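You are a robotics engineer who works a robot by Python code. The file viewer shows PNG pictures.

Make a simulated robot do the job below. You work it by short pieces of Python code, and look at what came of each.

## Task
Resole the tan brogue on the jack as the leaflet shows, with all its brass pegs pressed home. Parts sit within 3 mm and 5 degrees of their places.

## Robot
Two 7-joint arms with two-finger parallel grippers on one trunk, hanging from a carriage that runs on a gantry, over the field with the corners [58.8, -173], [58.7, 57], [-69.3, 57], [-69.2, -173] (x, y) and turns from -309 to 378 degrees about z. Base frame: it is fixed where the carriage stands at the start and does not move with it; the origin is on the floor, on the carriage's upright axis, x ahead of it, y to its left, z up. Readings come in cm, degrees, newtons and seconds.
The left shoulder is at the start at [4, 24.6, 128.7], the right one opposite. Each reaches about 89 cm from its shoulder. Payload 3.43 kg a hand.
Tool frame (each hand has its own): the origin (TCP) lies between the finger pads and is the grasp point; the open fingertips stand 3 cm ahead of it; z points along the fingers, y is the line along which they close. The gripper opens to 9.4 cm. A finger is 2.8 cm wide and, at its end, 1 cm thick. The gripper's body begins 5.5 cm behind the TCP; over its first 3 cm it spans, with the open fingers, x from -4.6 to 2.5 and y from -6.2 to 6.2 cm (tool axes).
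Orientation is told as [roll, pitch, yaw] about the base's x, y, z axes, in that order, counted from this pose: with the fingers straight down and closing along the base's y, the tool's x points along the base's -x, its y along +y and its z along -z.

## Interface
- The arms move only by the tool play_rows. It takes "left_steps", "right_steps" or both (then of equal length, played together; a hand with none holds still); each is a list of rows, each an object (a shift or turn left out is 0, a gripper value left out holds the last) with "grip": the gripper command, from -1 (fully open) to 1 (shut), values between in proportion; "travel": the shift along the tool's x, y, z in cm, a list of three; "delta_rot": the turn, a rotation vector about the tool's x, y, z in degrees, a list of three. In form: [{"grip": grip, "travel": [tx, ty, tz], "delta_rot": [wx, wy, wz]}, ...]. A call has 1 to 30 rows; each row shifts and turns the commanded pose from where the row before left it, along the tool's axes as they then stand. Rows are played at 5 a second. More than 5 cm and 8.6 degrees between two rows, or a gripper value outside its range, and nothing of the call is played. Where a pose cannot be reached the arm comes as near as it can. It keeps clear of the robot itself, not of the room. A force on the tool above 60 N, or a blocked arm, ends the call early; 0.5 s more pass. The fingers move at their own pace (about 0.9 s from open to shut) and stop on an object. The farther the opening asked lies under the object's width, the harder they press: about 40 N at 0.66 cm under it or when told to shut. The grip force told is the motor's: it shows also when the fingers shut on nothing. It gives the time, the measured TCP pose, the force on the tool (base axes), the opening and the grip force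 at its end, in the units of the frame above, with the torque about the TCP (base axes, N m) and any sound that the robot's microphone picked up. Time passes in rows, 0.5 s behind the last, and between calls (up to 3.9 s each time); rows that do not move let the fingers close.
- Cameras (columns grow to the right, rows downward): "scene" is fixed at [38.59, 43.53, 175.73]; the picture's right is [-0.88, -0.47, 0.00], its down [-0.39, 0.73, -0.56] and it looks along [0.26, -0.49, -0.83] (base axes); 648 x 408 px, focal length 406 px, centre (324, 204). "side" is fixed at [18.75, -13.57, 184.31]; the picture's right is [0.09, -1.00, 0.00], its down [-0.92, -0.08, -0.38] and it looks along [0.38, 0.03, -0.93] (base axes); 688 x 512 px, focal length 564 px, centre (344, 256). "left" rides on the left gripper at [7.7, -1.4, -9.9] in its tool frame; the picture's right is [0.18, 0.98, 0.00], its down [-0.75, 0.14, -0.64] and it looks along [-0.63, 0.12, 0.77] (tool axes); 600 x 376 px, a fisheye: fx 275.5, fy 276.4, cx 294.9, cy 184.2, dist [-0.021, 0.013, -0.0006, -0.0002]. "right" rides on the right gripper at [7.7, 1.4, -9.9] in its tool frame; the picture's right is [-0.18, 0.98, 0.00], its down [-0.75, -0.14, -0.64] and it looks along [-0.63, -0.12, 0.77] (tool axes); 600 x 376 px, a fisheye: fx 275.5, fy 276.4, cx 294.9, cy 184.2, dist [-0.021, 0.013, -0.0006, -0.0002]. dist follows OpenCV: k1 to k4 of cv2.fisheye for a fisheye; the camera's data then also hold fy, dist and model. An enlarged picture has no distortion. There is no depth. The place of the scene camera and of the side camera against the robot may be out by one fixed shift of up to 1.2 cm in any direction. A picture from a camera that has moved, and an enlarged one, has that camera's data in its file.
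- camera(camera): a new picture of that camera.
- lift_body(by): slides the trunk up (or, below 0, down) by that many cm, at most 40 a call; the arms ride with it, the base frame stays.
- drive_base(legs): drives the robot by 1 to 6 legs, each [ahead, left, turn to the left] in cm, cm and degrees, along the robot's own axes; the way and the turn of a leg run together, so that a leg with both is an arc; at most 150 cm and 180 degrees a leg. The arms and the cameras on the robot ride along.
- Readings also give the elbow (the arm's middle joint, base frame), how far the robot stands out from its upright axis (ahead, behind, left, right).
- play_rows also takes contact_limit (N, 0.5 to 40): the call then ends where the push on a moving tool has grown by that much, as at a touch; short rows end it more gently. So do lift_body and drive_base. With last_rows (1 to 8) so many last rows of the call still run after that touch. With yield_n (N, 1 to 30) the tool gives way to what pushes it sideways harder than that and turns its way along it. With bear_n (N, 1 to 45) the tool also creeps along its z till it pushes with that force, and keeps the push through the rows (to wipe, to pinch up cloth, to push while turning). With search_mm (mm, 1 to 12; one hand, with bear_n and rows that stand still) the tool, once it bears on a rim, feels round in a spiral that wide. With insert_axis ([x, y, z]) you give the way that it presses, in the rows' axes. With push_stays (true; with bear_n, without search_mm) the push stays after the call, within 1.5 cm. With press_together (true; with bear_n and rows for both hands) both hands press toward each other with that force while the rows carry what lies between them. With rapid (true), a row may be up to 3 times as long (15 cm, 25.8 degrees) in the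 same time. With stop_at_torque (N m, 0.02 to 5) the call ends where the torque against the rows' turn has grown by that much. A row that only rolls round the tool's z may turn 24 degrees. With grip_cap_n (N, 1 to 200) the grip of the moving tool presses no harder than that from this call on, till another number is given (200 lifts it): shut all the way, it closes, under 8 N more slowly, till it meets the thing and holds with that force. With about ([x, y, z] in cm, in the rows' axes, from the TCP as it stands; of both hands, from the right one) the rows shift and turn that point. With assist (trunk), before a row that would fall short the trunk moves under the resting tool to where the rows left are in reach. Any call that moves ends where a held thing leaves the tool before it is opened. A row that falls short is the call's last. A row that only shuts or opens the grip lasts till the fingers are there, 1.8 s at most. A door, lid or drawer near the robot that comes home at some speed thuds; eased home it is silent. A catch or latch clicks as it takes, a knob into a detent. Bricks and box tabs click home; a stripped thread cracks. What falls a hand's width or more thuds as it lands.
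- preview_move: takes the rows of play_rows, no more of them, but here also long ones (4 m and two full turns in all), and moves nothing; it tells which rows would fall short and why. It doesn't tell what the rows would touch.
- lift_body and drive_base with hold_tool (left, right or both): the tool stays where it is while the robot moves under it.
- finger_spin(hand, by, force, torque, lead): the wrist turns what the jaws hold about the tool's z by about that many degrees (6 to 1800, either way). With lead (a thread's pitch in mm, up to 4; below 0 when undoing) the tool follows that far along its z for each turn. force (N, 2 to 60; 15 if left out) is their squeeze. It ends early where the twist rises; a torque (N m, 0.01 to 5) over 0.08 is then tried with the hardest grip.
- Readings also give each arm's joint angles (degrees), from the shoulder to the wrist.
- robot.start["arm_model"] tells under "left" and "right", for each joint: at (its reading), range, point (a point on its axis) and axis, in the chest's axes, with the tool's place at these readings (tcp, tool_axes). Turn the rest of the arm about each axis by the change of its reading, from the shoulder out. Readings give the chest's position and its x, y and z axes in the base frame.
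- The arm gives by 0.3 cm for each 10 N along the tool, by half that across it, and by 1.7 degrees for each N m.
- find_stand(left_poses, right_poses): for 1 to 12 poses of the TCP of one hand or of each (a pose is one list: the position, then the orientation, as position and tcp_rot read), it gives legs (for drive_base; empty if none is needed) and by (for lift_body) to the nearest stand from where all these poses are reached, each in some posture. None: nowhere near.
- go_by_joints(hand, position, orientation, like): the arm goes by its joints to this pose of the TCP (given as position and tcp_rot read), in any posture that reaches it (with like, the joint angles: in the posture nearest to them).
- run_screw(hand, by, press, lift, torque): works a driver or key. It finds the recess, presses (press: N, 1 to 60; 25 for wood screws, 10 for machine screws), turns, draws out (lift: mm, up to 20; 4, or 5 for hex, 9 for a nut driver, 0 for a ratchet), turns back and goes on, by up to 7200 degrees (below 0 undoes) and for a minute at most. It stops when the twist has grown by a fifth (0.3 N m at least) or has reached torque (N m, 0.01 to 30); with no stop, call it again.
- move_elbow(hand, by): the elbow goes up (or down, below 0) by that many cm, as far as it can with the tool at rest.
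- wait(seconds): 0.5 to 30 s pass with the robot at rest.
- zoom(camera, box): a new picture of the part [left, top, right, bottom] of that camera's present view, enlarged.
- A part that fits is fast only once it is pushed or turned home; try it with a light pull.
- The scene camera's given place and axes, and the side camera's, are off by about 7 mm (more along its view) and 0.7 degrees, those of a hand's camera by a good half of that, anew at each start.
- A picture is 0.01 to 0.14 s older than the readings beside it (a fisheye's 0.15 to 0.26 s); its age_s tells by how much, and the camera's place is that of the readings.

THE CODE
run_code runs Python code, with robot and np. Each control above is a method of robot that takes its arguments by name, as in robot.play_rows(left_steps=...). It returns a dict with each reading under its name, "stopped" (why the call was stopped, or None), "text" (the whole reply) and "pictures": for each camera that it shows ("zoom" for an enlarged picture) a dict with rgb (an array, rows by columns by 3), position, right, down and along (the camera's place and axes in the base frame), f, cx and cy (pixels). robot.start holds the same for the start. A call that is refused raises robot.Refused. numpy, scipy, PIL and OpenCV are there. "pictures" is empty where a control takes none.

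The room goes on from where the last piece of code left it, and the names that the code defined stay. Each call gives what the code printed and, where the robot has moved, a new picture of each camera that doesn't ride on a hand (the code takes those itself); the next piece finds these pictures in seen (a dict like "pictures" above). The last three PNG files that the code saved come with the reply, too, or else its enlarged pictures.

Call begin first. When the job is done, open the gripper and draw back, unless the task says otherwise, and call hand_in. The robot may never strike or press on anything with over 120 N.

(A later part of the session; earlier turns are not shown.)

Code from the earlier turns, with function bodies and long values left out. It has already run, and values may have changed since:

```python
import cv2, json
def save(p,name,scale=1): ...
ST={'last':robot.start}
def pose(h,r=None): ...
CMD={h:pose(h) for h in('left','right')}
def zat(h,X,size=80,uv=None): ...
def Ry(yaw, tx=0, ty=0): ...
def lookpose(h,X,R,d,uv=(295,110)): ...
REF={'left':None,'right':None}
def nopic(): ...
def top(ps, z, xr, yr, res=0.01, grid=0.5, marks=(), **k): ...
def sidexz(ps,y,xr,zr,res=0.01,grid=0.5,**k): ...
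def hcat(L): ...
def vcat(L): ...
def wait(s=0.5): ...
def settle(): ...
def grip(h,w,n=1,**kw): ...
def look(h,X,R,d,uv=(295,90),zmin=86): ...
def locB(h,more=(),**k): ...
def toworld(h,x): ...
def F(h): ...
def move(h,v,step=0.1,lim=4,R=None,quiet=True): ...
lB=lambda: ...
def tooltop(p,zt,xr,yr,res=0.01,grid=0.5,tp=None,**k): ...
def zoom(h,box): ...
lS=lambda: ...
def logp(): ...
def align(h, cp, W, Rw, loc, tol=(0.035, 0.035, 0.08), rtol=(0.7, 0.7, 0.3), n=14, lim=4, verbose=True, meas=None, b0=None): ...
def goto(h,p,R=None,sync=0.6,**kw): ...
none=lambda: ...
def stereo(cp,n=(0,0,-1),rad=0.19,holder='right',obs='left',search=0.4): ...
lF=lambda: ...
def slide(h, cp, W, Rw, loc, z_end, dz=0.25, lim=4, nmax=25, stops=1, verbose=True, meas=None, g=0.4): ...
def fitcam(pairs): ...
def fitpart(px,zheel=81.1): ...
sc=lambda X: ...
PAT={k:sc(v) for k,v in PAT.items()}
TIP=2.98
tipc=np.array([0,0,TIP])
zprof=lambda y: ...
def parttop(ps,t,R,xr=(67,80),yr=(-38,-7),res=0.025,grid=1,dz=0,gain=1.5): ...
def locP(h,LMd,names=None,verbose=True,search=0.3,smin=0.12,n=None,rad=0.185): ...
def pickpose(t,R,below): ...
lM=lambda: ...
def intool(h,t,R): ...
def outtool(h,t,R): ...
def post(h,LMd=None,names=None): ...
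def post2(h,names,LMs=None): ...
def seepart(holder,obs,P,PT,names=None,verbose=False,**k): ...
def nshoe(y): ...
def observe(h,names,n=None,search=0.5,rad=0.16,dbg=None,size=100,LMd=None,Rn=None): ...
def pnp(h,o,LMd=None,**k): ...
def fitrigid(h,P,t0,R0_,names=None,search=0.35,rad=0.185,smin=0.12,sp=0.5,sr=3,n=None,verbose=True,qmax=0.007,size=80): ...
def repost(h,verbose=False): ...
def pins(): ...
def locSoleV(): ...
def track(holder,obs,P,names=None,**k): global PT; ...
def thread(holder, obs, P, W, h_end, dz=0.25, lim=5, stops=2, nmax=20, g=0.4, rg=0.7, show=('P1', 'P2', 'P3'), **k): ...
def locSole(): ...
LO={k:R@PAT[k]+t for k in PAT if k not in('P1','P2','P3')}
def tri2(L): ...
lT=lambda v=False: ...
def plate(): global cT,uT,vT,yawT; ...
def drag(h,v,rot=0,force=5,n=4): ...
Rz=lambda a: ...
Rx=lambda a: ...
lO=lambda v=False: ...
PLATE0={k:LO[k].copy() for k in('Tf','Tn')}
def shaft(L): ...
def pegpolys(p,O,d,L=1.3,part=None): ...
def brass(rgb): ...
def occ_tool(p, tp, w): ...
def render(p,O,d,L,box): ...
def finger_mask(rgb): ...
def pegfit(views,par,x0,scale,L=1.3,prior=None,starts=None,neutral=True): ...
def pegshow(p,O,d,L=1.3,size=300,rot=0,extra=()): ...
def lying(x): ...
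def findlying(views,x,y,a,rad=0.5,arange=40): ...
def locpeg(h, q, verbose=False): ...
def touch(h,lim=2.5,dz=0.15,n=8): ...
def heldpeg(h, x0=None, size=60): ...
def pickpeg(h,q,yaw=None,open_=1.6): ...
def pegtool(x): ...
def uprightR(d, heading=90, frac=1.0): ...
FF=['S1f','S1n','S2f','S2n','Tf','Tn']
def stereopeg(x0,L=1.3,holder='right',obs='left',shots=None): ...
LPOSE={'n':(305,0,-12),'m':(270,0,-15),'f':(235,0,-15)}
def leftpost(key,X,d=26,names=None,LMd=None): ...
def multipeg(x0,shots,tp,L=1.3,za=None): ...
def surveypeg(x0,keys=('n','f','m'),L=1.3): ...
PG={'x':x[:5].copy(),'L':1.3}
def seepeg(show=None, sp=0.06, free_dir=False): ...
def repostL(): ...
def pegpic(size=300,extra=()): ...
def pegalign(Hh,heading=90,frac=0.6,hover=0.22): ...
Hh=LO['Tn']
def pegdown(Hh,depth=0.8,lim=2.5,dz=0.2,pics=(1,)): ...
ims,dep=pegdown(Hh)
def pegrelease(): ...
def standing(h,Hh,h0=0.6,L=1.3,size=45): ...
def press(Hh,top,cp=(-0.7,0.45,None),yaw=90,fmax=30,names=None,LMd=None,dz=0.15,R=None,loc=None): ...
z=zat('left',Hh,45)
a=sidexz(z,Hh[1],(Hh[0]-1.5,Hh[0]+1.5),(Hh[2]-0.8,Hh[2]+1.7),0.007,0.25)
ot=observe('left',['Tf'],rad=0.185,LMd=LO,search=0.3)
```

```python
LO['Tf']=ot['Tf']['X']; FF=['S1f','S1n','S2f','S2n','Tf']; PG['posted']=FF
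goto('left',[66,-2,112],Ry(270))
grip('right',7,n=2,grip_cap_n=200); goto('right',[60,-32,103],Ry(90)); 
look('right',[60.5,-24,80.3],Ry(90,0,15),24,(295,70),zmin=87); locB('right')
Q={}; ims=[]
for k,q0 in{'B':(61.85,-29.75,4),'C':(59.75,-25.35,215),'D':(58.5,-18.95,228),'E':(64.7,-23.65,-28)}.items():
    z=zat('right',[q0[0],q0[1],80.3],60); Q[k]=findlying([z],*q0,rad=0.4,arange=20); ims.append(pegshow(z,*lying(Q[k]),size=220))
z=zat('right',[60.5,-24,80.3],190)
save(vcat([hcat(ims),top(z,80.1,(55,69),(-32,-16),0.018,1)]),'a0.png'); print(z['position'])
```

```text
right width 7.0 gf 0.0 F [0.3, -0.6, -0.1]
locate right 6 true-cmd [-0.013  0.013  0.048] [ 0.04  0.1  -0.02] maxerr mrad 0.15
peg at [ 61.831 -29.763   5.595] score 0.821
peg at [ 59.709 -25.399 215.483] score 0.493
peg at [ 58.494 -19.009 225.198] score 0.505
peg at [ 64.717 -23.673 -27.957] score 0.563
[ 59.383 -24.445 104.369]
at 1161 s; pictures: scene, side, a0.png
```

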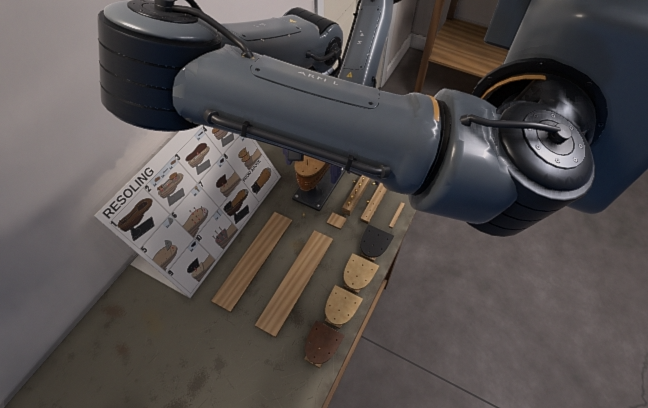

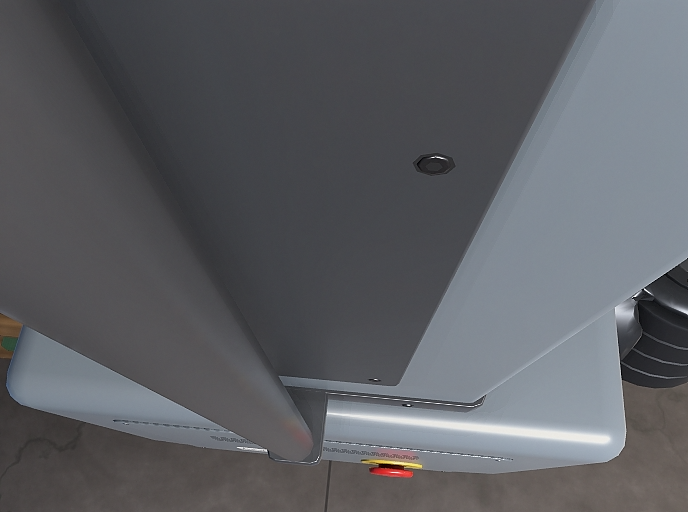

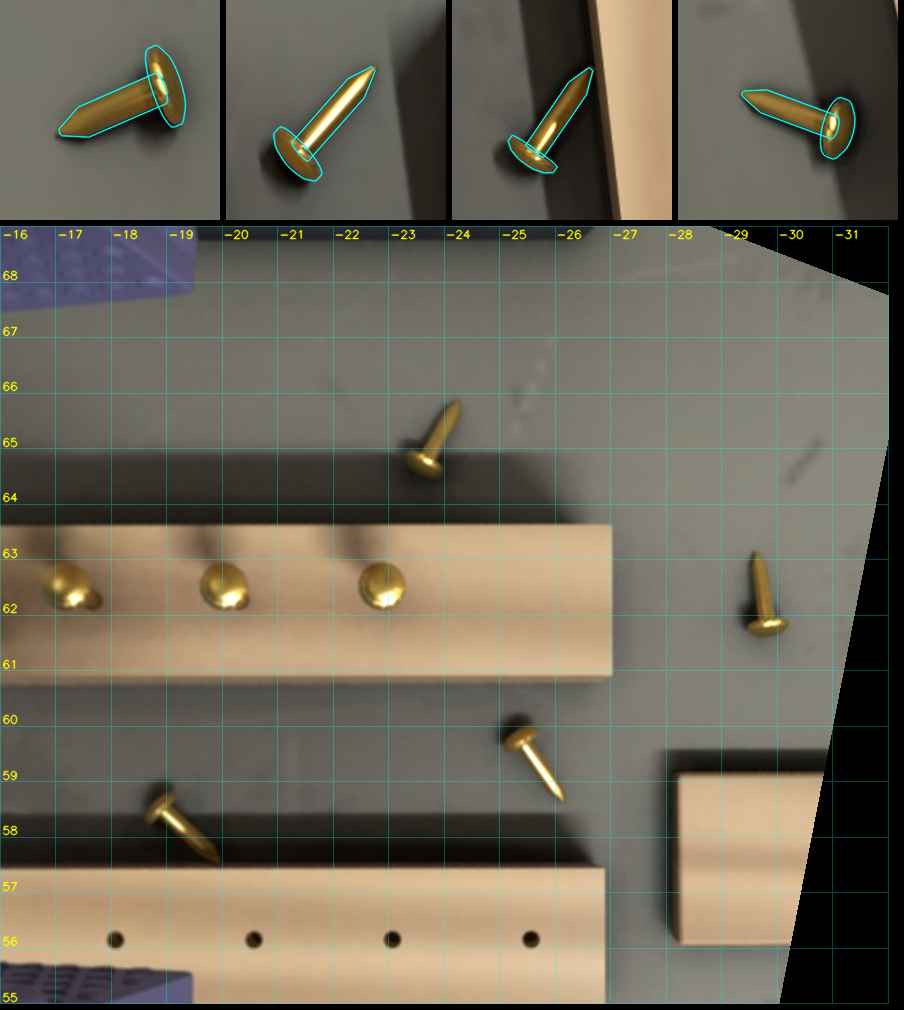

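```python
STAGE=np.array([52.8,-25.9])
def grab(h,q,R,cpx,W=None,open_=1.6,loc=None,hover=2.0,tol=0.07,via=None):
    # grip a lying peg anyhow: tool point (cpx,0,tip) goes to W (default: under the head)
    O,d=lying(q); cp=np.array([cpx,0,TIP]); W=np.r_[O[:2],80.03] if W is None else np.array(W,float)
    grip(h,open_,n=2,grip_cap_n=200); lp=loc or (lambda:locpeg(h,q))
    goto(h,W+[0,0,hover+3]-R@cp,R); goto(h,W+[0,0,hover]-R@cp,R,step=1,contact_limit=4)
    align(h,cp,W+[0,0,hover],R,lp,tol=(tol,0.15,0.3),rtol=1,n=5,lim=3)
    X,ns=slide(h,cp,W,R,lp,80.3,dz=0.45,lim=3,verbose=False,g=0.6)
    if ns: print('stopped early at',X); return False
    align(h,cp,W+[0,0,0.25],R,lp,tol=(0.1,0.1,0.12),rtol=1.0,n=4,lim=2.5,verbose=False)
    touch(h,dz=0.12,n=5); settle(); print('down at',toworld(h,cp).round(2))
    grip(h,0,n=1,grip_cap_n=7); settle(); move(h,[0,0,0.6],lim=4,step=0.2); settle()
    w=ST['last'][h+'_grip_width']; print('w',w,'gf',ST['last'][h+'_grasp_force']); return w>0.2
def setdown(h,R,cpx,xy=STAGE,z=86):
    cp=np.array([cpx,0,TIP]); W=np.r_[xy,80.0]
    goto(h,np.r_[xy,z]-R@cp,R,step=1.5); goto(h,W+[0,0,0.6]-R@cp,R,step=1,contact_limit=4); touch(h,dz=0.15,n=8)
    grip(h,1.7,n=2,grip_cap_n=200); wait(0.5); goto(h,CMD[h][0]+[0,0,4],step=0.8)
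goto('right',[60,-29,92],Ry(40))
R=Ry(Q['B'][2]); ok=grab('right',Q['B'],R,0.5)
im0=cv2.resize(zat('right',toworld('right',tipc),90)['rgb'],(300,300))
if ok:
    goto('right',CMD['right'][0]+[0,0,5],step=1); goto('right',[56,-28,89],Ry(20)); setdown('right',Ry(20),0.5)
    z=zat('right',np.r_[STAGE,80.3],70); q=findlying([z],*STAGE,20,rad=0.6,arange=60); save(hcat([im0,pegshow(z,*lying(q))]),'a0.png')
else: save(im0,'a0.png')
```

```text
right width 1.59 gf 0.0 F [-0.1, -0.6, -0.2]
align 0 err [0.015 0.001 0.06 ] [ 0.07  0.01 -0.2 ] F [ 0.8 -0.4 -0.4]
down at [ 61.99 -29.8   80.02]
right width 0.62 gf 8.5 F [0.7, -0.3, 0.3]
w 0.62 gf 8.1
right width 1.71 gf 0.0 F [0.3, -0.6, -0.3]
peg at [ 52.822 -25.851  25.072] score 0.438
at 1197 s; pictures: scene, side, a0.png
```

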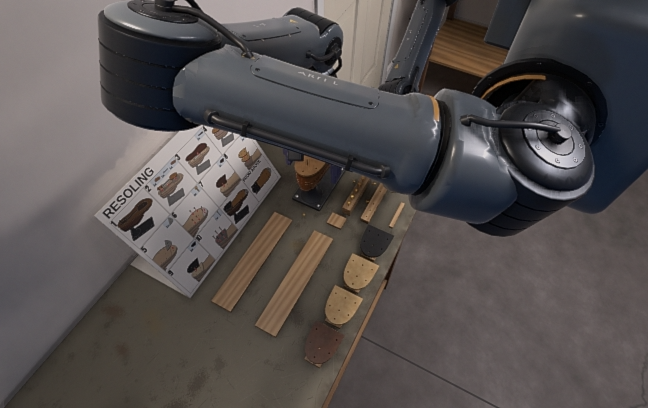

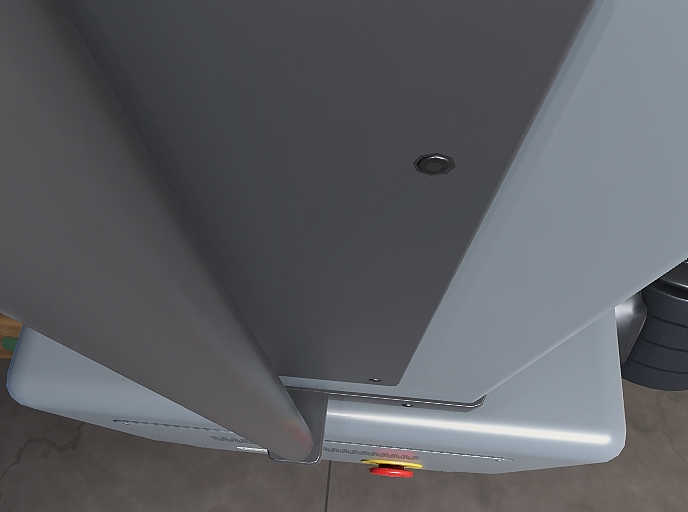

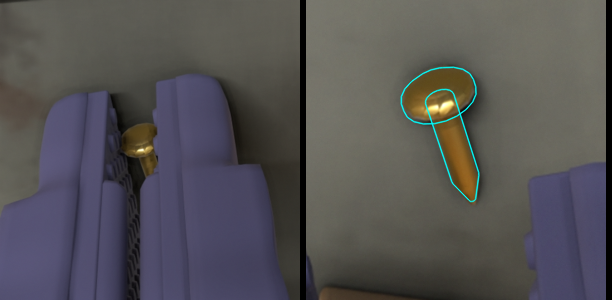

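```python
def yawof(R): return np.degrees(np.arctan2(-R[1,0],-R[0,0]))%360
def turnto(h,p,yaw,**k):
    # upright hand, turning within 0..300 degrees of yaw
    y0=yawof(CMD[h][1]); y0=y0-360 if y0>335 else y0
    if abs(yaw-y0)>120: goto(h,(CMD[h][0]+np.array(p))/2,Ry((y0+yaw)/2),**k)
    goto(h,p,Ry(yaw),**k)
def fetchpeg(q):
    psi=(q[2]+180)%360; turnto('right',np.r_[q[:2],89],psi)
    x,s,im=pickpeg('right',q); return x,s,im
def bringpeg(x,Hh):
    goto('right',CMD['right'][0]+[0,0,8],step=1.5); turnto('right',[58,-36,104],90,step=2)
    x,s,z2,_=heldpeg('right',x); x=np.r_[1.05+(x[0]-0.95),2.5,13,x[3]*0.85,0]
    Op,dp=pegtool(x); Ru=uprightR(dp,90,0.6); cpT=Op+1.3*dp
    goto('right',[67,-39,108],Ry(90,0,-40),step=2); goto('right',np.r_[73.4,min(Hh[1],-33),101.3]-Ru@cpT,Ru,step=2)
    goto('left',[70,-15,112],Ry(270))
    x,im=surveypeg(x,keys=('n','f','m')); PG.update(x=x[:5].copy(),L=1.3); return im
x,s,im0=fetchpeg(q)
assert s>0.2
im1=bringpeg(x,LO['Tf'])
Hh=LO['Tf']; e=pegalign(Hh)
save(vcat([im1,hcat([im0,pegpic(extra=[Hh])])]),'a0.png')
```

```text
right width 1.61 gf 0.1 F [0.8, 0.2, 1.2]
peg at [ 52.902 -25.727  24.967] score 0.465
align 6 err [0.014 0.029 0.064] [ 0.01  0.03 -0.02] F [-0.1 -0.3 -0.1]
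head in tool [ 0.932 -0.052  2.78 ] tip z 80.15
right width 0.6 gf 12.7 F [0.8, 0.5, -0.6]
held [ 0.98  2.62 17.04  7.43] 0.38 w 0.59 0.65 gf 9.1
peg in tool [ 1.11  2.48 13.97  5.54 -0.02] hand bias [0.02 0.01 0.02] score 0.46
align 1 err [-0.004 -0.037  0.004] [-0.01  0.17  0.44] F [0.8 0.1 0.4]
score 0.11 [-0.06 -0.01 -0.02]
at 1254 s; pictures: scene, side, a0.png
```

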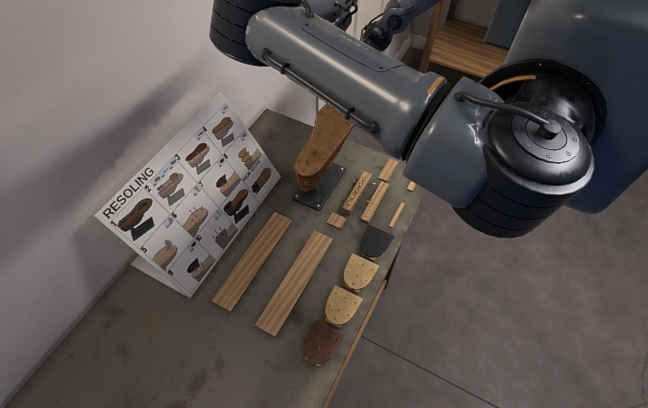

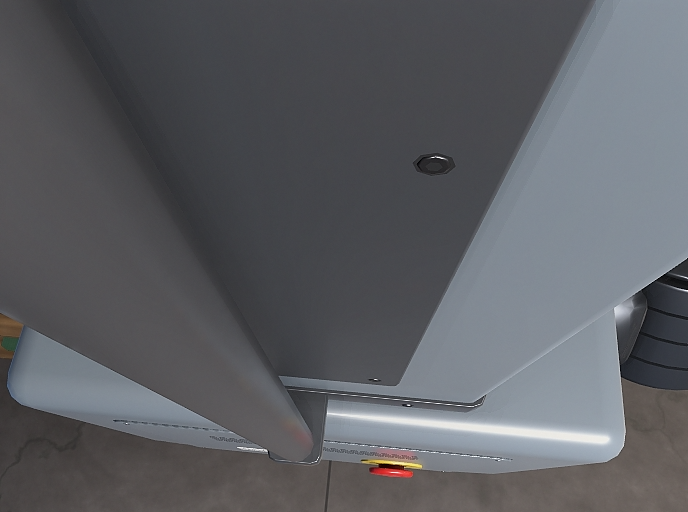

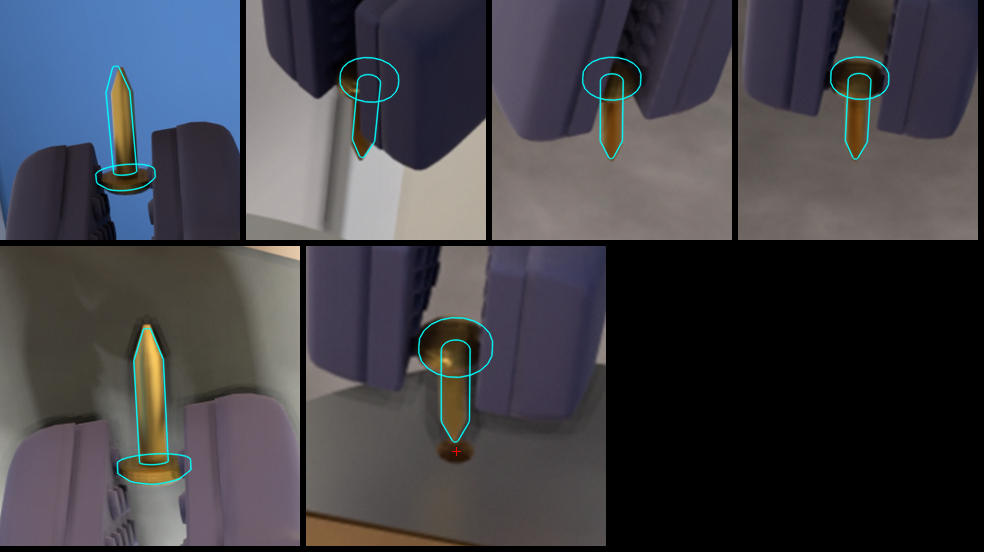

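```python
def pegstate(Hh):
    repostL(); z=zat('left',Hh,45); return sidexz(z,Hh[1],(Hh[0]-1.1,Hh[0]+1.1),(Hh[2]-0.6,Hh[2]+1.6),0.008,0.5)
ims,dep=pegdown(Hh,depth=0.75,pics=())
if dep>0.55:
    pegrelease(); ims.append(pegstate(Hh))
save(hcat(ims),'a0.png')
```

```text
tip [0.03 0.06 0.2 ] F [-0.8 -0.5 -0.1] True
  tip [-0.09  0.12 -0.14] F [-0.1 -0.4  0.5] True
  tip [ 0.07  0.09 -0.3 ] F [-0.7 -0.6  0.3] True
  tip [ 0.14  0.21 -0.45] F [ 0.1 -1.2  1.4] True
  tip [ 0.12  0.18 -0.44] F [0.  0.2 1. ] False
   seepeg weak 0.03
at 1263 s; pictures: scene, side, a0.png
```

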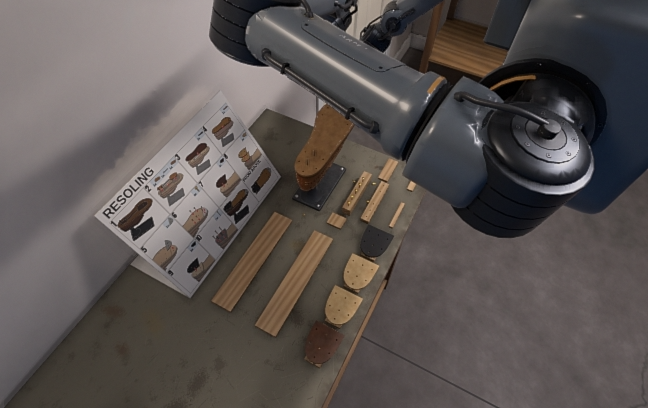

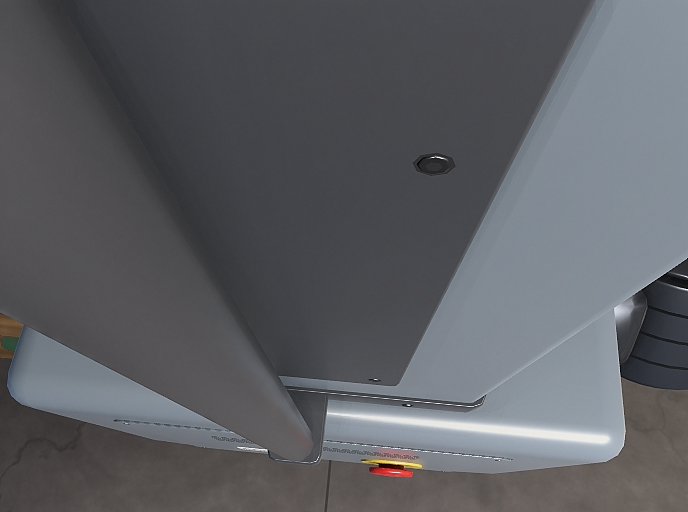

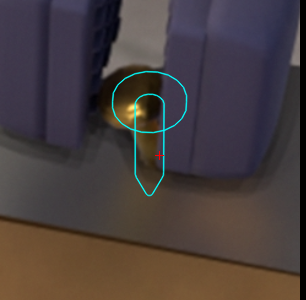

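```python
def pegdown(Hh,depth=0.72,dz=0.18,pics=(),bias=None,fmax=7):
    ims=[]; REF['right']=None
    if bias is None: bias=0.6*((PG['O']+PG['L']*PG['d'])-toworld('right',PG['cp']))
    settle(); X=toworld('right',PG['cp'])+bias; log=[]; e=np.zeros(3); ns=0
    for i in range(int(depth/dz)+8):
        e=0.5*e+0.5*np.r_[(Hh-X)[:2],0]; d=dz if np.abs(e).max()<0.08 else dz*0.4
        ok=move('right',0.7*e+[0,0,-d],lim=4,step=0.07); settle(); X=toworld('right',PG['cp'])+bias; f=F('right'); ns+=not ok
        log.append('%s F%.0f'%((X-Hh).round(2).tolist(),f[2]))
        if i in pics: seepeg(); ims.append(pegpic(extra=[Hh]))
        if ns>=2 or f[2]>fmax or Hh[2]-X[2]>depth-0.05: break
    print('down:',' '.join(log)); seepeg(); ims.append(pegpic(extra=[Hh])); return ims,Hh[2]-X[2]
move('right',[-0.1,-0.14,0.02],lim=None)
ims,dep=pegdown(Hh,bias=np.zeros(3))
if dep>0.55:
    pegrelease(); ims.append(pegstate(Hh))
save(hcat(ims),'a0.png')
```

```text
down: [-0.02, 0.0, -0.49] F3 [0.05, 0.08, -0.64] F5 [-0.1, 0.19, -0.64] F4 [0.19, 0.02, -0.74] F4
right width 1.5 gf 0.0 F [0.8, -0.4, 1.6]
at 1276 s; pictures: scene, side, a0.png
```

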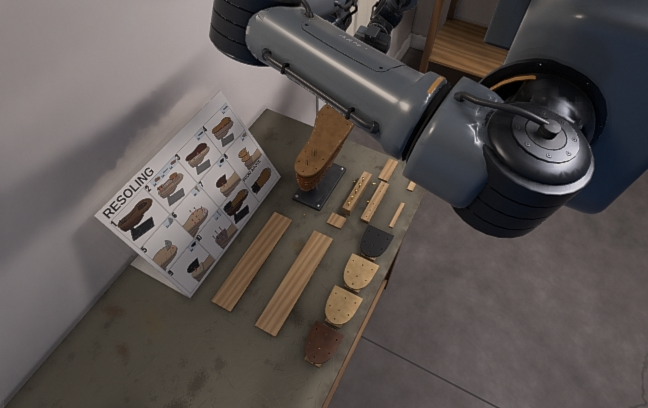

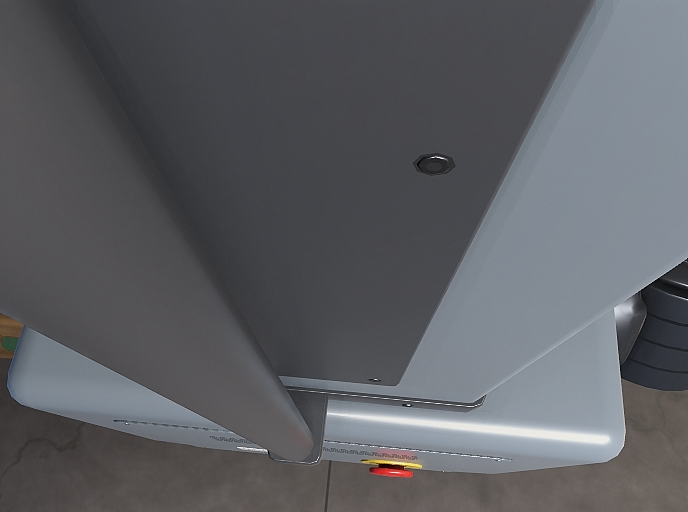

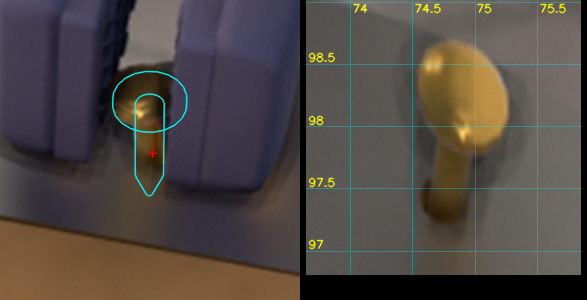

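```python
def findstanding(Hh,h0=0.65,L=1.33,size=45):
    zl=zat('left',Hh+[0,0,0.4],size); zr=zat('right',Hh+[0,0,0.4],size+15)
    def par(x): O=Hh+x[:3]; d=Hh-[0,0,0.3]-O; return O,d/np.linalg.norm(d)
    Lv=lambda:h0+0.05
    x,s=pegfit([zl,zr],par,[0,0,h0],[0.08,0.08,0.08],L=Lv(),starts=[(a,b,h0+c) for a in(-.15,0,.15) for b in(-.15,0,.15) for c in(-.15,0,.15)],prior=lambda x:0.003*((x[:2]/0.2)**2).sum())
    print('head offset',x.round(2),'score',round(s,2)); return x,hcat([pegshow(p,*par(x),L=Lv(),size=240,rot=r) for p,r in((zl,2),(zr,0))])
def press(Hh,off,cp=(-0.7,0.45),yaw=90,fmax=26,names=None,LMd=None,dz=0.18,R=None,loc=None):
    cp=np.array([cp[0],cp[1],TIP]); R=Ry(yaw) if R is None else R; top=Hh[2]+off[2]+0.2; xy=Hh[:2]+off[:2]
    if ST['last']['right_grip_width']>0.2: grip('right',0,n=3,grip_cap_n=10)
    goto('right',np.r_[xy,top+1.5]-R@cp,R,step=1.2)
    lp=loc or (lambda:locP('right',LMd or LO,names or FF,verbose=False))
    align('right',cp,np.r_[xy,top+0.3],R,lp,tol=(0.07,0.07,0.15),rtol=1,n=4,verbose=False); log=[]; X=toworld('right',cp); f=np.zeros(3); snap=False; rest=-np.array(off[:2]); cont=False
    for i in range(30):
        cont=cont or X[2]<top+0.03 or f[2]>2; v=np.array([0,0,-dz])
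        if cont: v[:2]=np.clip(0.5*(Hh[:2]-X[:2]),-0.08,0.08) if f[2]<8 else np.clip(f[:2]*0.01,-0.06,0.06)
        else: v[:2]=0.5*(xy-X[:2])
        move('right',v,lim=None,step=0.09); snap=snap or 'snap' in ST['last']['text']; settle(); snap=snap or 'snap' in ST['last']['text']; lp(); X=toworld('right',cp); f=F('right'); log.append('%.2f:%.0f'%(X[2]-Hh[2],f[2]))
        if f[2]>fmax or X[2]<Hh[2]+0.05: break
    print('press (height:N)',' '.join(log),'xy',(X-Hh)[:2].round(2),'F',f,'snap',snap)
    goto('right',CMD['right'][0]+[0,0,3.5],step=0.7,sync=0.9); return snap,X[2]-Hh[2]
def overpeg(Hh):
    goto('right',[Hh[0],min(Hh[1],-33)-6,107],Ry(90,0,-35)); goto('right',[Hh[0],Hh[1]-3,105.5],Ry(90)); grip('right',4,n=2); locP('right',LO,FF,verbose=False); repostL()
FF=['S1f','S1n','S2f','S2n']; PG['posted']=FF
overpeg(Hh); off,im=findstanding(Hh); save(im,'a0.png')
```

```text
right width 4.06 gf 0.0 F [0.0, 0.1, 0.4]
head offset [0.12 0.11 0.84] score 0.54
at 1281 s; pictures: scene, side, a0.png
```

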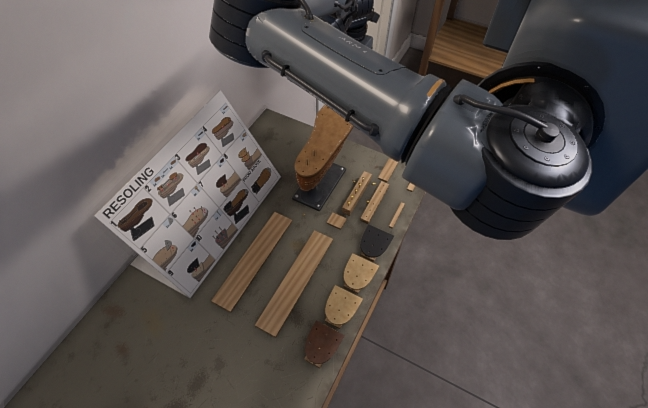

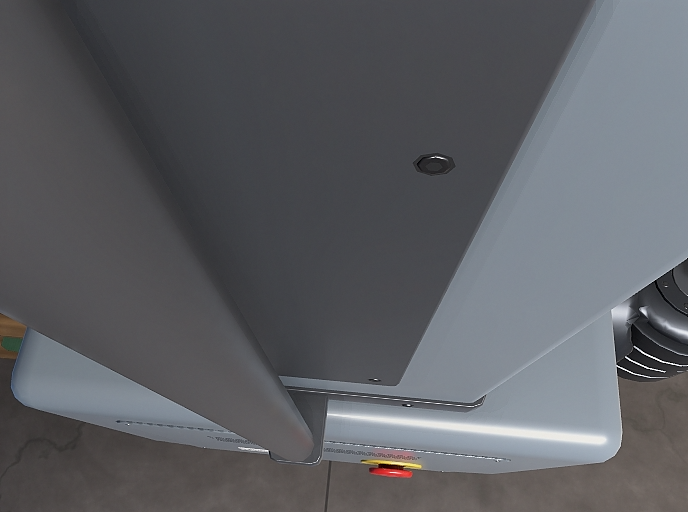

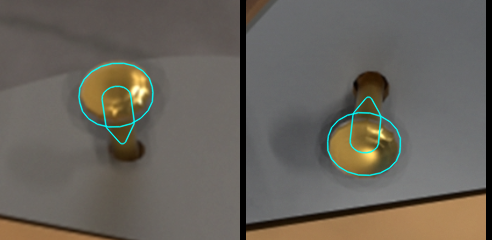

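```python
Ht=np.array([74.70,-35.0,Hh[2]]); off2=off+Hh-Ht
snap,hgt=press(Ht,off2)
goto('right',CMD['right'][0]+[0,-6,2]); im=pegstate(Ht)
save(hcat([im,cv2.resize(np.rot90(zat('left',[73.5,-35,97.4],70)['rgb'],2),(350,350))]),'a0.png')
```

```text
right width 0.0 gf 19.7 F [0.2, 0.1, -0.5]
  >> ['heard: snap']
press (height:N) 1.30:0 1.07:2 1.00:4 0.91:4 1.02:7 1.08:9 0.78:12 0.59:14 0.32:12 0.13:12 0.12:14 0.13:20 0.11:25 0.15:28 xy [0.1  0.02] F [-5.3  0.7 27.8] snap True
at 1314 s; pictures: scene, side, a0.png
```

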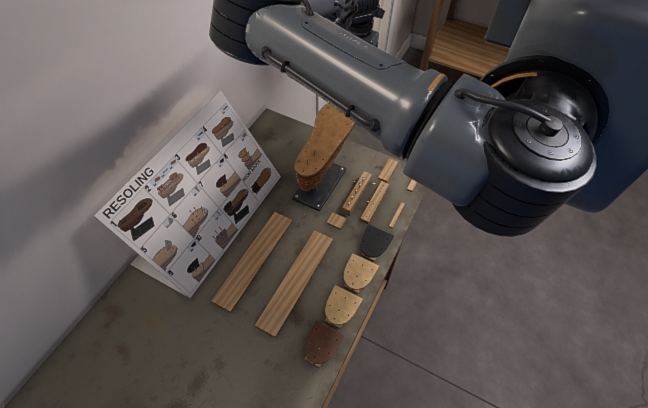

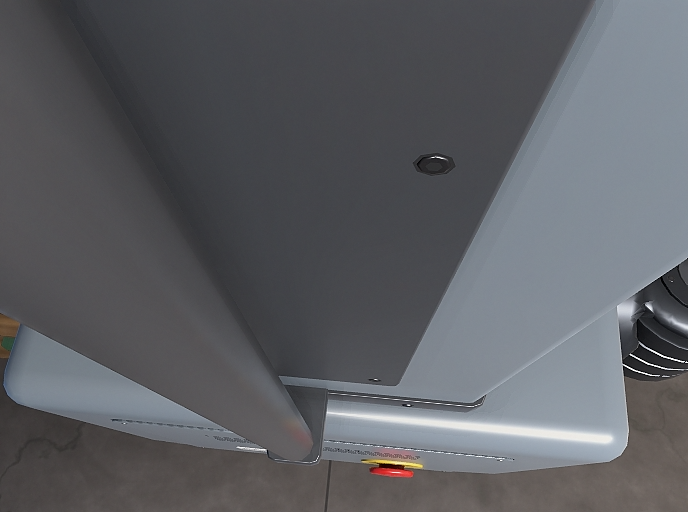

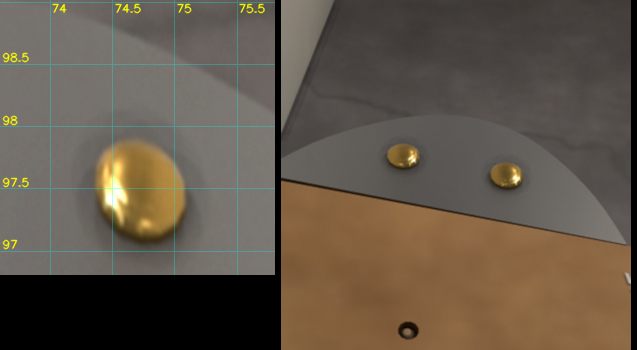

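```python
DONE=['Tf','Tn']
def parkleft(): goto('left',[68,-4,113],Ry(270))
parkleft(); goto('right',[60,-33,104],Ry(70)); goto('right',[58,-27,92],Ry(15))
ok=grab('right',Q['C'],Ry(0),0.0,W=[59.15,-25.8,80.03],open_=2.05,loc=lB,hover=3.1,tol=0.05)
im0=cv2.resize(zat('right',toworld('right',tipc),90)['rgb'],(400,400)); save(im0,'a0.png')
```

```text
right width 2.01 gf 0.0 F [1.0, 0.4, -0.1]
align 0 err [ 0.021  0.04  -0.151] [ 0.03 -0.1  -0.01] F [ 0.  -0.1  0.1]
down at [ 59.2 -25.7  80.1]
right width 0.65 gf 7.6 F [0.0, 0.0, 0.6]
w 0.65 gf 7.7
at 1345 s; pictures: scene, side, a0.png
```

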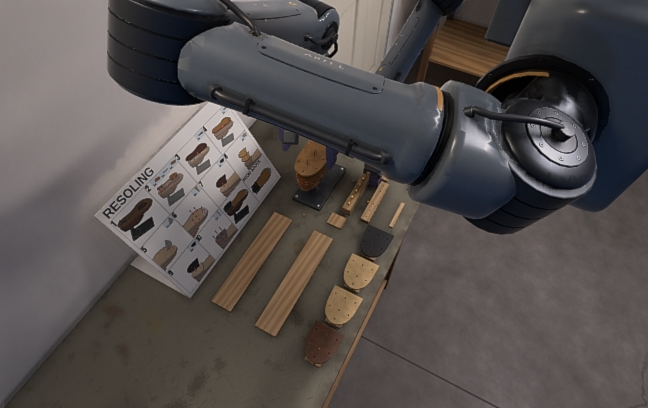

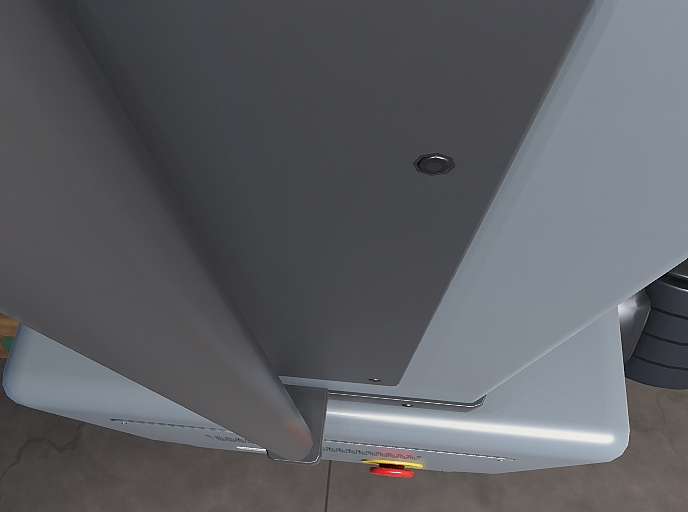

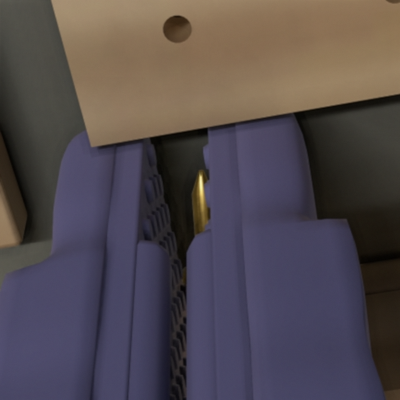

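```python
def liftout(h,dz=4.5):
    for i in range(3):
        z0=pose(h)[0][2]; ok=move(h,[0,0,dz/3],lim=6,step=0.3)
        if not ok: print('rub while lifting',F(h))
def restage(cpx,yaw,head,via=None):
    setdown('right',Ry(yaw),cpx); z=zat('right',np.r_[STAGE,80.3],80); q=findlying([z],*STAGE,head,rad=0.8,arange=60); return q,pegshow(z,*lying(q),size=240)
def leftpost(key,X,d=26,names=None,LMd=None):
    R=Ry(*LPOSE[key]); goto('left',lookpose('left',X,R,d,(295,120)),R); settle()
    return locP('left',LMd or LO,names or FF,verbose=False)
def bringpeg(x,Hh):
    goto('right',CMD['right'][0]+[0,0,8],step=1.5); turnto('right',[58,-36,104],90,step=2)
    x,s,z2,_=heldpeg('right',x); x=np.r_[1.08+(x[0]-0.95),2.47,13,x[3]*0.8,0]
    Op,dp=pegtool(x); Ru=uprightR(dp,90,0.6); cpT=Op+1.3*dp
    goto('right',[67,-39,108],Ry(90,0,-40),step=2); goto('right',np.r_[73.4,-34,101.5]-Ru@cpT,Ru,step=2)
    goto('left',[70,-15,112],Ry(270))
    x,im=surveypeg(x,keys=('n','f','m'),L=1.33); PG.update(x=x[:5].copy(),L=1.33); return im
LO['P3']=np.array([73.626+0.023,-30.398+0.009,0]); LO['P3']=PAT['P3']+[0.023,0.009,0.855]
liftout('right'); goto('right',CMD['right'][0]+[-2,-1,2],step=1.2); goto('right',[54,-26.5,89],Ry(90))
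q,im0=restage(-0.65,90,270)
x,s,im1=fetchpeg(q); assert s>0.2
im2=bringpeg(x,LO['S1f'])
save(vcat([im2,hcat([im0,im1])]),'a0.png')
```

```text
right width 1.73 gf 0.1 F [-0.2, -0.1, 0.7]
peg at [ 52.909 -25.765 259.185] score 0.431
right width 1.61 gf 0.0 F [0.4, -0.3, 0.7]
peg at [ 52.727 -25.78  259.237] score 0.468
align 1 err [-0.048 -0.008  0.057] [ 0.06 -0.11 -0.21] F [-0.5  0.  -0.4]
head in tool [ 1.123 -0.009  2.561] tip z 79.93
right width 0.64 gf 5.2 F [0.6, -0.1, 0.1]
held [ 1.02  2.62 16.45  9.01] 0.42 w 0.64 0.64 gf 5.0
peg in tool [ 1.12  2.4  14.6  10.27 -0.05] hand bias [-0.    0.   -0.02] score 0.44
at 1401 s; pictures: scene, side, a0.png
```

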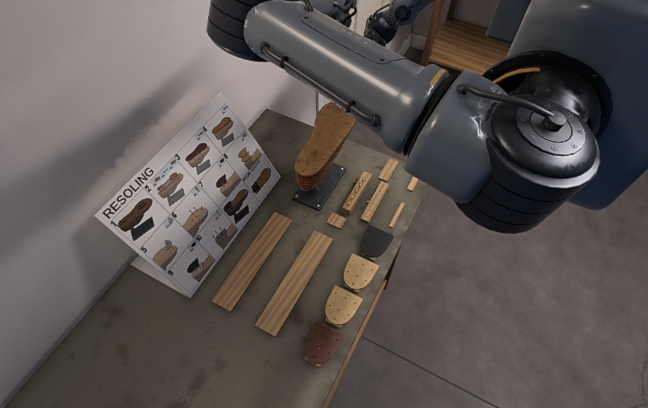

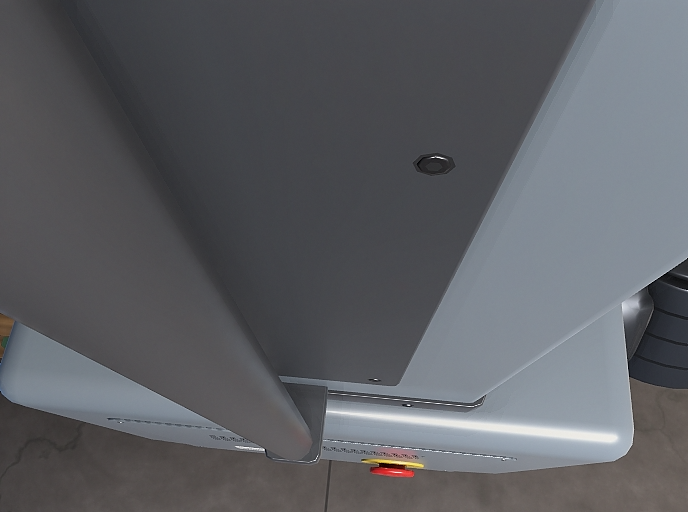

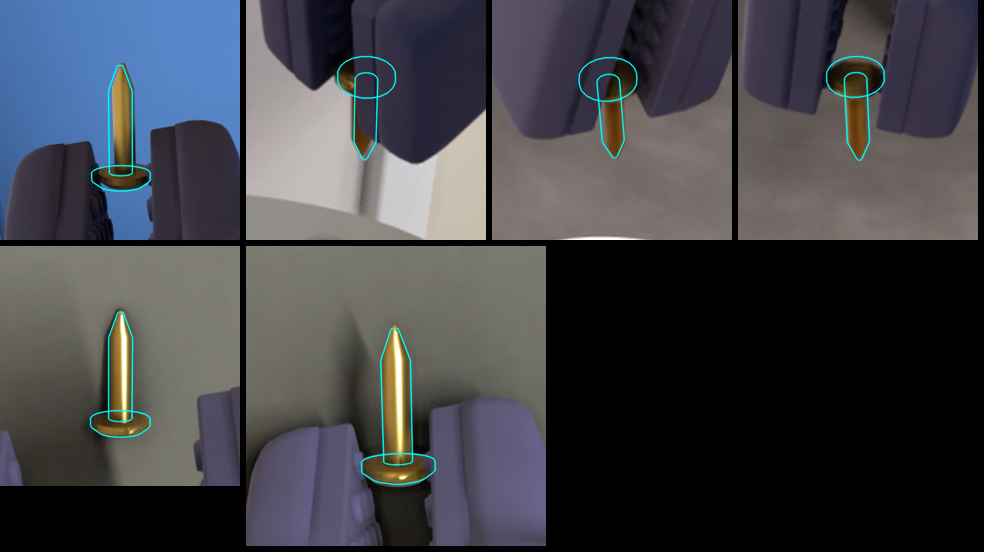

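```python
Hh=LO['S1f']; FF=['S1f','S1n','S2f','S2n','P3']; PG['posted']=FF
def postfor(Hh): return leftpost('m',np.array([0.3*73.4+0.7*Hh[0],Hh[1]+0.5,99.0]),d=25)
o=postfor(Hh); print(list(o))
Op,dp=pegtool(PG['x']); cpT=Op+PG['L']*dp; Ru=uprightR(dp,90,0.6)
goto('right',Hh+[0,0,2.5]-Ru@cpT,Ru,step=1.5); goto('right',Hh+[0,0,0.7]-Ru@cpT,Ru,step=0.6,contact_limit=3)
X=seepeg(); print(X-Hh,PG['s'],PG['dx'])
z=PG['z']; S=brass(z['rgb']); save(hcat([pegpic(extra=[Hh]),cv2.resize(np.rot90(np.dstack([(S+1)*127]*3).astype(np.uint8),2),(300,300)),cv2.resize(np.rot90(z['rgb'],2),(300,300))]),'a0.png')
```

```text
['S1f', 'S1n', 'S2f', 'S2n', 'P3']
[ 0.106 -0.035  0.733] 0.18719014266906542 [-0.014  0.047 -0.059]
at 1407 s; pictures: scene, side, a0.png
```

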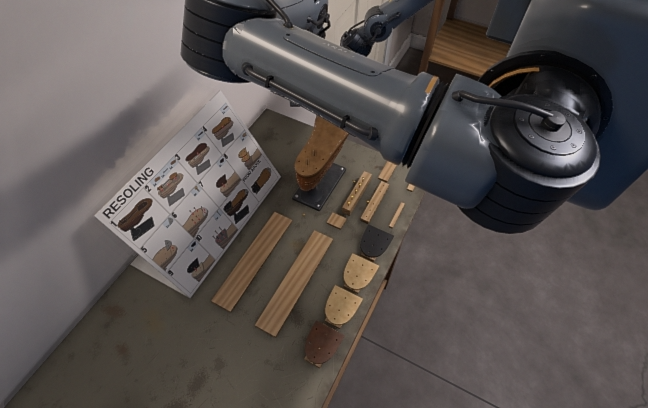

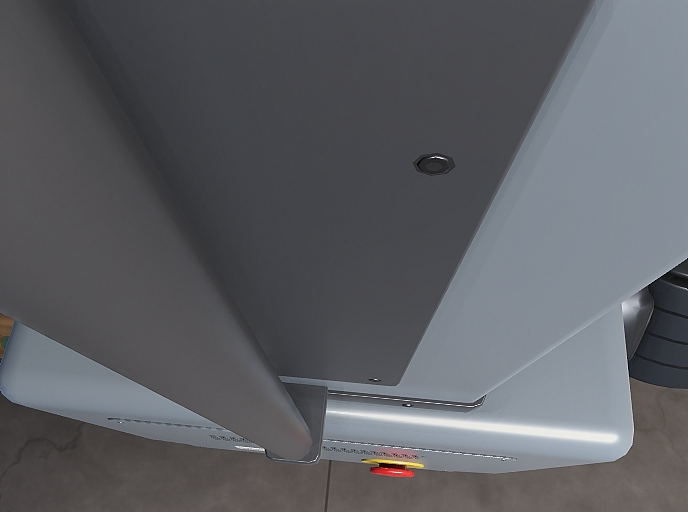

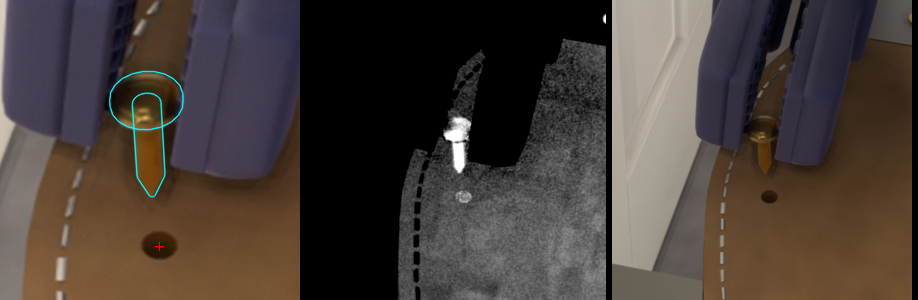

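```python
def pegalign(Hh,heading=90,frac=0.6,hover=0.2):
    Op,dp=pegtool(PG['x']); cpT=Op+PG['L']*dp; Ru=uprightR(dp,heading,frac); PG.update(cp=cpT,R=Ru)
    if np.linalg.norm(toworld('right',cpT)-Hh)>1.2:
        goto('right',Hh+[0,0,2.5]-Ru@cpT,Ru,step=1.5); goto('right',Hh+[0,0,0.8]-Ru@cpT,Ru,step=0.6,contact_limit=3)
    align('right',cpT,Hh+[0,0,0.55],Ru,None,tol=0.12,rtol=1.5,n=2,meas=seepeg,verbose=False,lim=2.5)
    e,er=align('right',cpT,Hh+[0,0,hover],Ru,None,tol=(0.05,0.05,0.09),rtol=1.5,n=12,meas=seepeg,lim=2.5); print('score',round(PG['s'],2),PG['dx'].round(2))
    return e
def insertpeg(key):
    global FF
    Hh=LO[key]; e=pegalign(Hh); ims=[pegpic(240,extra=[Hh])]
    if np.abs(e[:2]).max()>0.09 or PG['s']<0.07: print('not aligned'); return False,ims
    FF=[k for k in FF if k!=key]; PG['posted']=FF
    im,dep=pegdown(Hh,depth=0.78); ims+=[cv2.resize(im[-1],(240,240))]
    if dep<0.55: return False,ims
    pegrelease(); overpeg(Hh); off,im=findstanding(Hh); PG['off']=off; return True,ims+[im]
ok,ims=insertpeg('S1f'); save(hcat(ims),'a0.png')
```

```text
align 4 err [-0.023  0.007  0.031] [-0.15 -0.34  0.01] F [ 0.  -0.4  0.2]
score 0.21 [ 0.09  0.08 -0.08]
down: [0.0, -0.04, 0.07] F0 [-0.08, 0.01, -0.17] F-0 [0.08, 0.01, -0.27] F3 [0.09, 0.13, -0.46] F4 [-0.04, 0.04, -0.65] F1 [-0.07, 0.01, -0.78] F4
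right width 1.52 gf 0.1 F [0.0, 0.4, 0.5]
right width 4.06 gf 0.1 F [-1.0, -1.0, -0.3]
head offset [-0.04  0.08  0.86] score 0.67
at 1433 s; pictures: scene, side, a0.png
```

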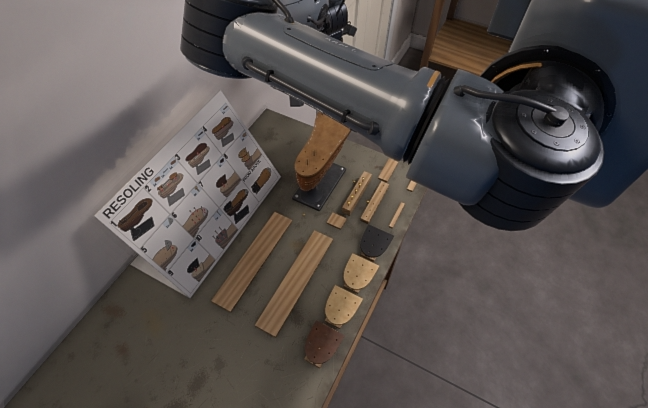

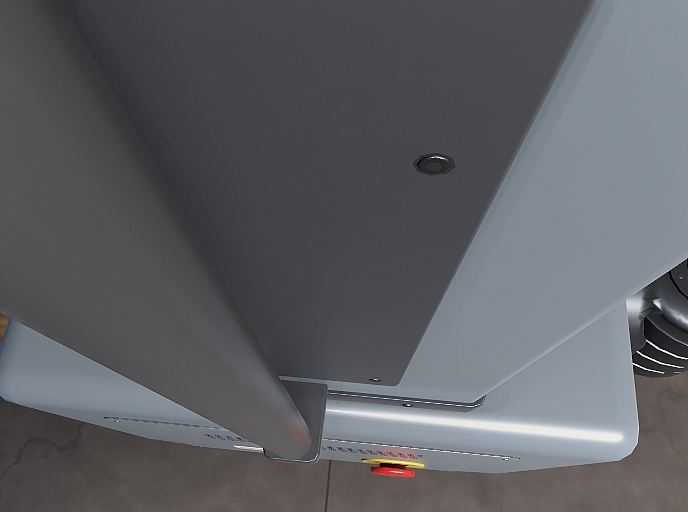

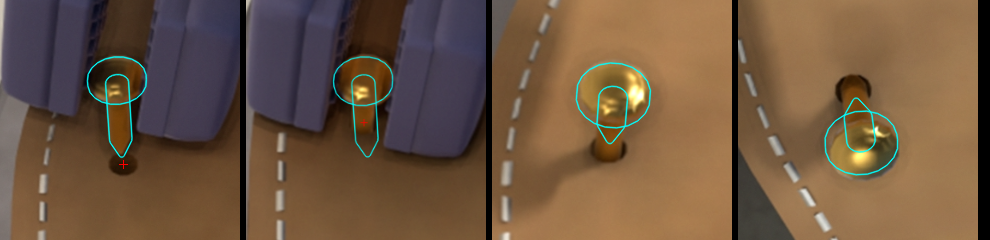

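```python
import inspect
print(PG.keys()); print(FF); print(LO)
nopic()
```

```text
dict_keys(['x', 'L', 'posted', 'LM', 'cp', 'R', 'O', 'd', 's', 'z', 'dx', 'off'])
['S1n', 'S2f', 'S2n', 'P3']
{'H0': array([73.298, -9.441, 95.825]), 'H1f': array([ 75.755, -11.747,  95.882]), 'H1n': array([ 70.844, -11.747,  95.88 ]), 'H2f': array([ 75.905, -15.154,  95.964]), 'H2n': array([ 70.693, -15.153,  95.962]), 'S1f': array([ 77.407, -27.184,  98.003]), 'S1n': array([ 69.84 , -27.182,  98.002]), 'S2f': array([ 77.307, -30.391,  97.965]), 'S2n': array([ 70.04 , -30.39 ,  97.965]), 'Tf': array([ 74.745, -34.995,  97.412]), 'Tn': array([ 72.38 , -35.016,  97.406]), 'P3': array([ 73.65 , -30.389,  97.964])}
at 1433 s; pictures: none.png
```

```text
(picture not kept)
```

```python
r=press(LO['S1f'],PG['off']); print(r)
save(pegstate(LO['S1f']))
```

```text
right width 0.01 gf 15.8 F [0.4, 0.2, 0.1]
  >> ['heard: snap']
press (height:N) 1.18:3 1.16:5 1.01:3 0.90:3 0.81:6 0.75:8 0.62:13 0.56:15 0.19:11 0.17:13 0.17:17 0.14:22 0.14:25 0.15:31 xy [ 0.1  -0.04] F [-4.5 -1.7 31.4] snap True
(True, np.float64(0.14756775247258247))
Traceback (most recent call last):
  File "code110", line 2, in <module>
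    save(pegstate(LO['S1f']))
    ~~~~^^^^^^^^^^^^^^^^^^^^^
TypeError: save() missing 1 required positional argument: 'name'
at 1469 s; pictures: scene, side, 3481_zoom.png, 3482_zoom.png, 3483_zoom.png
```

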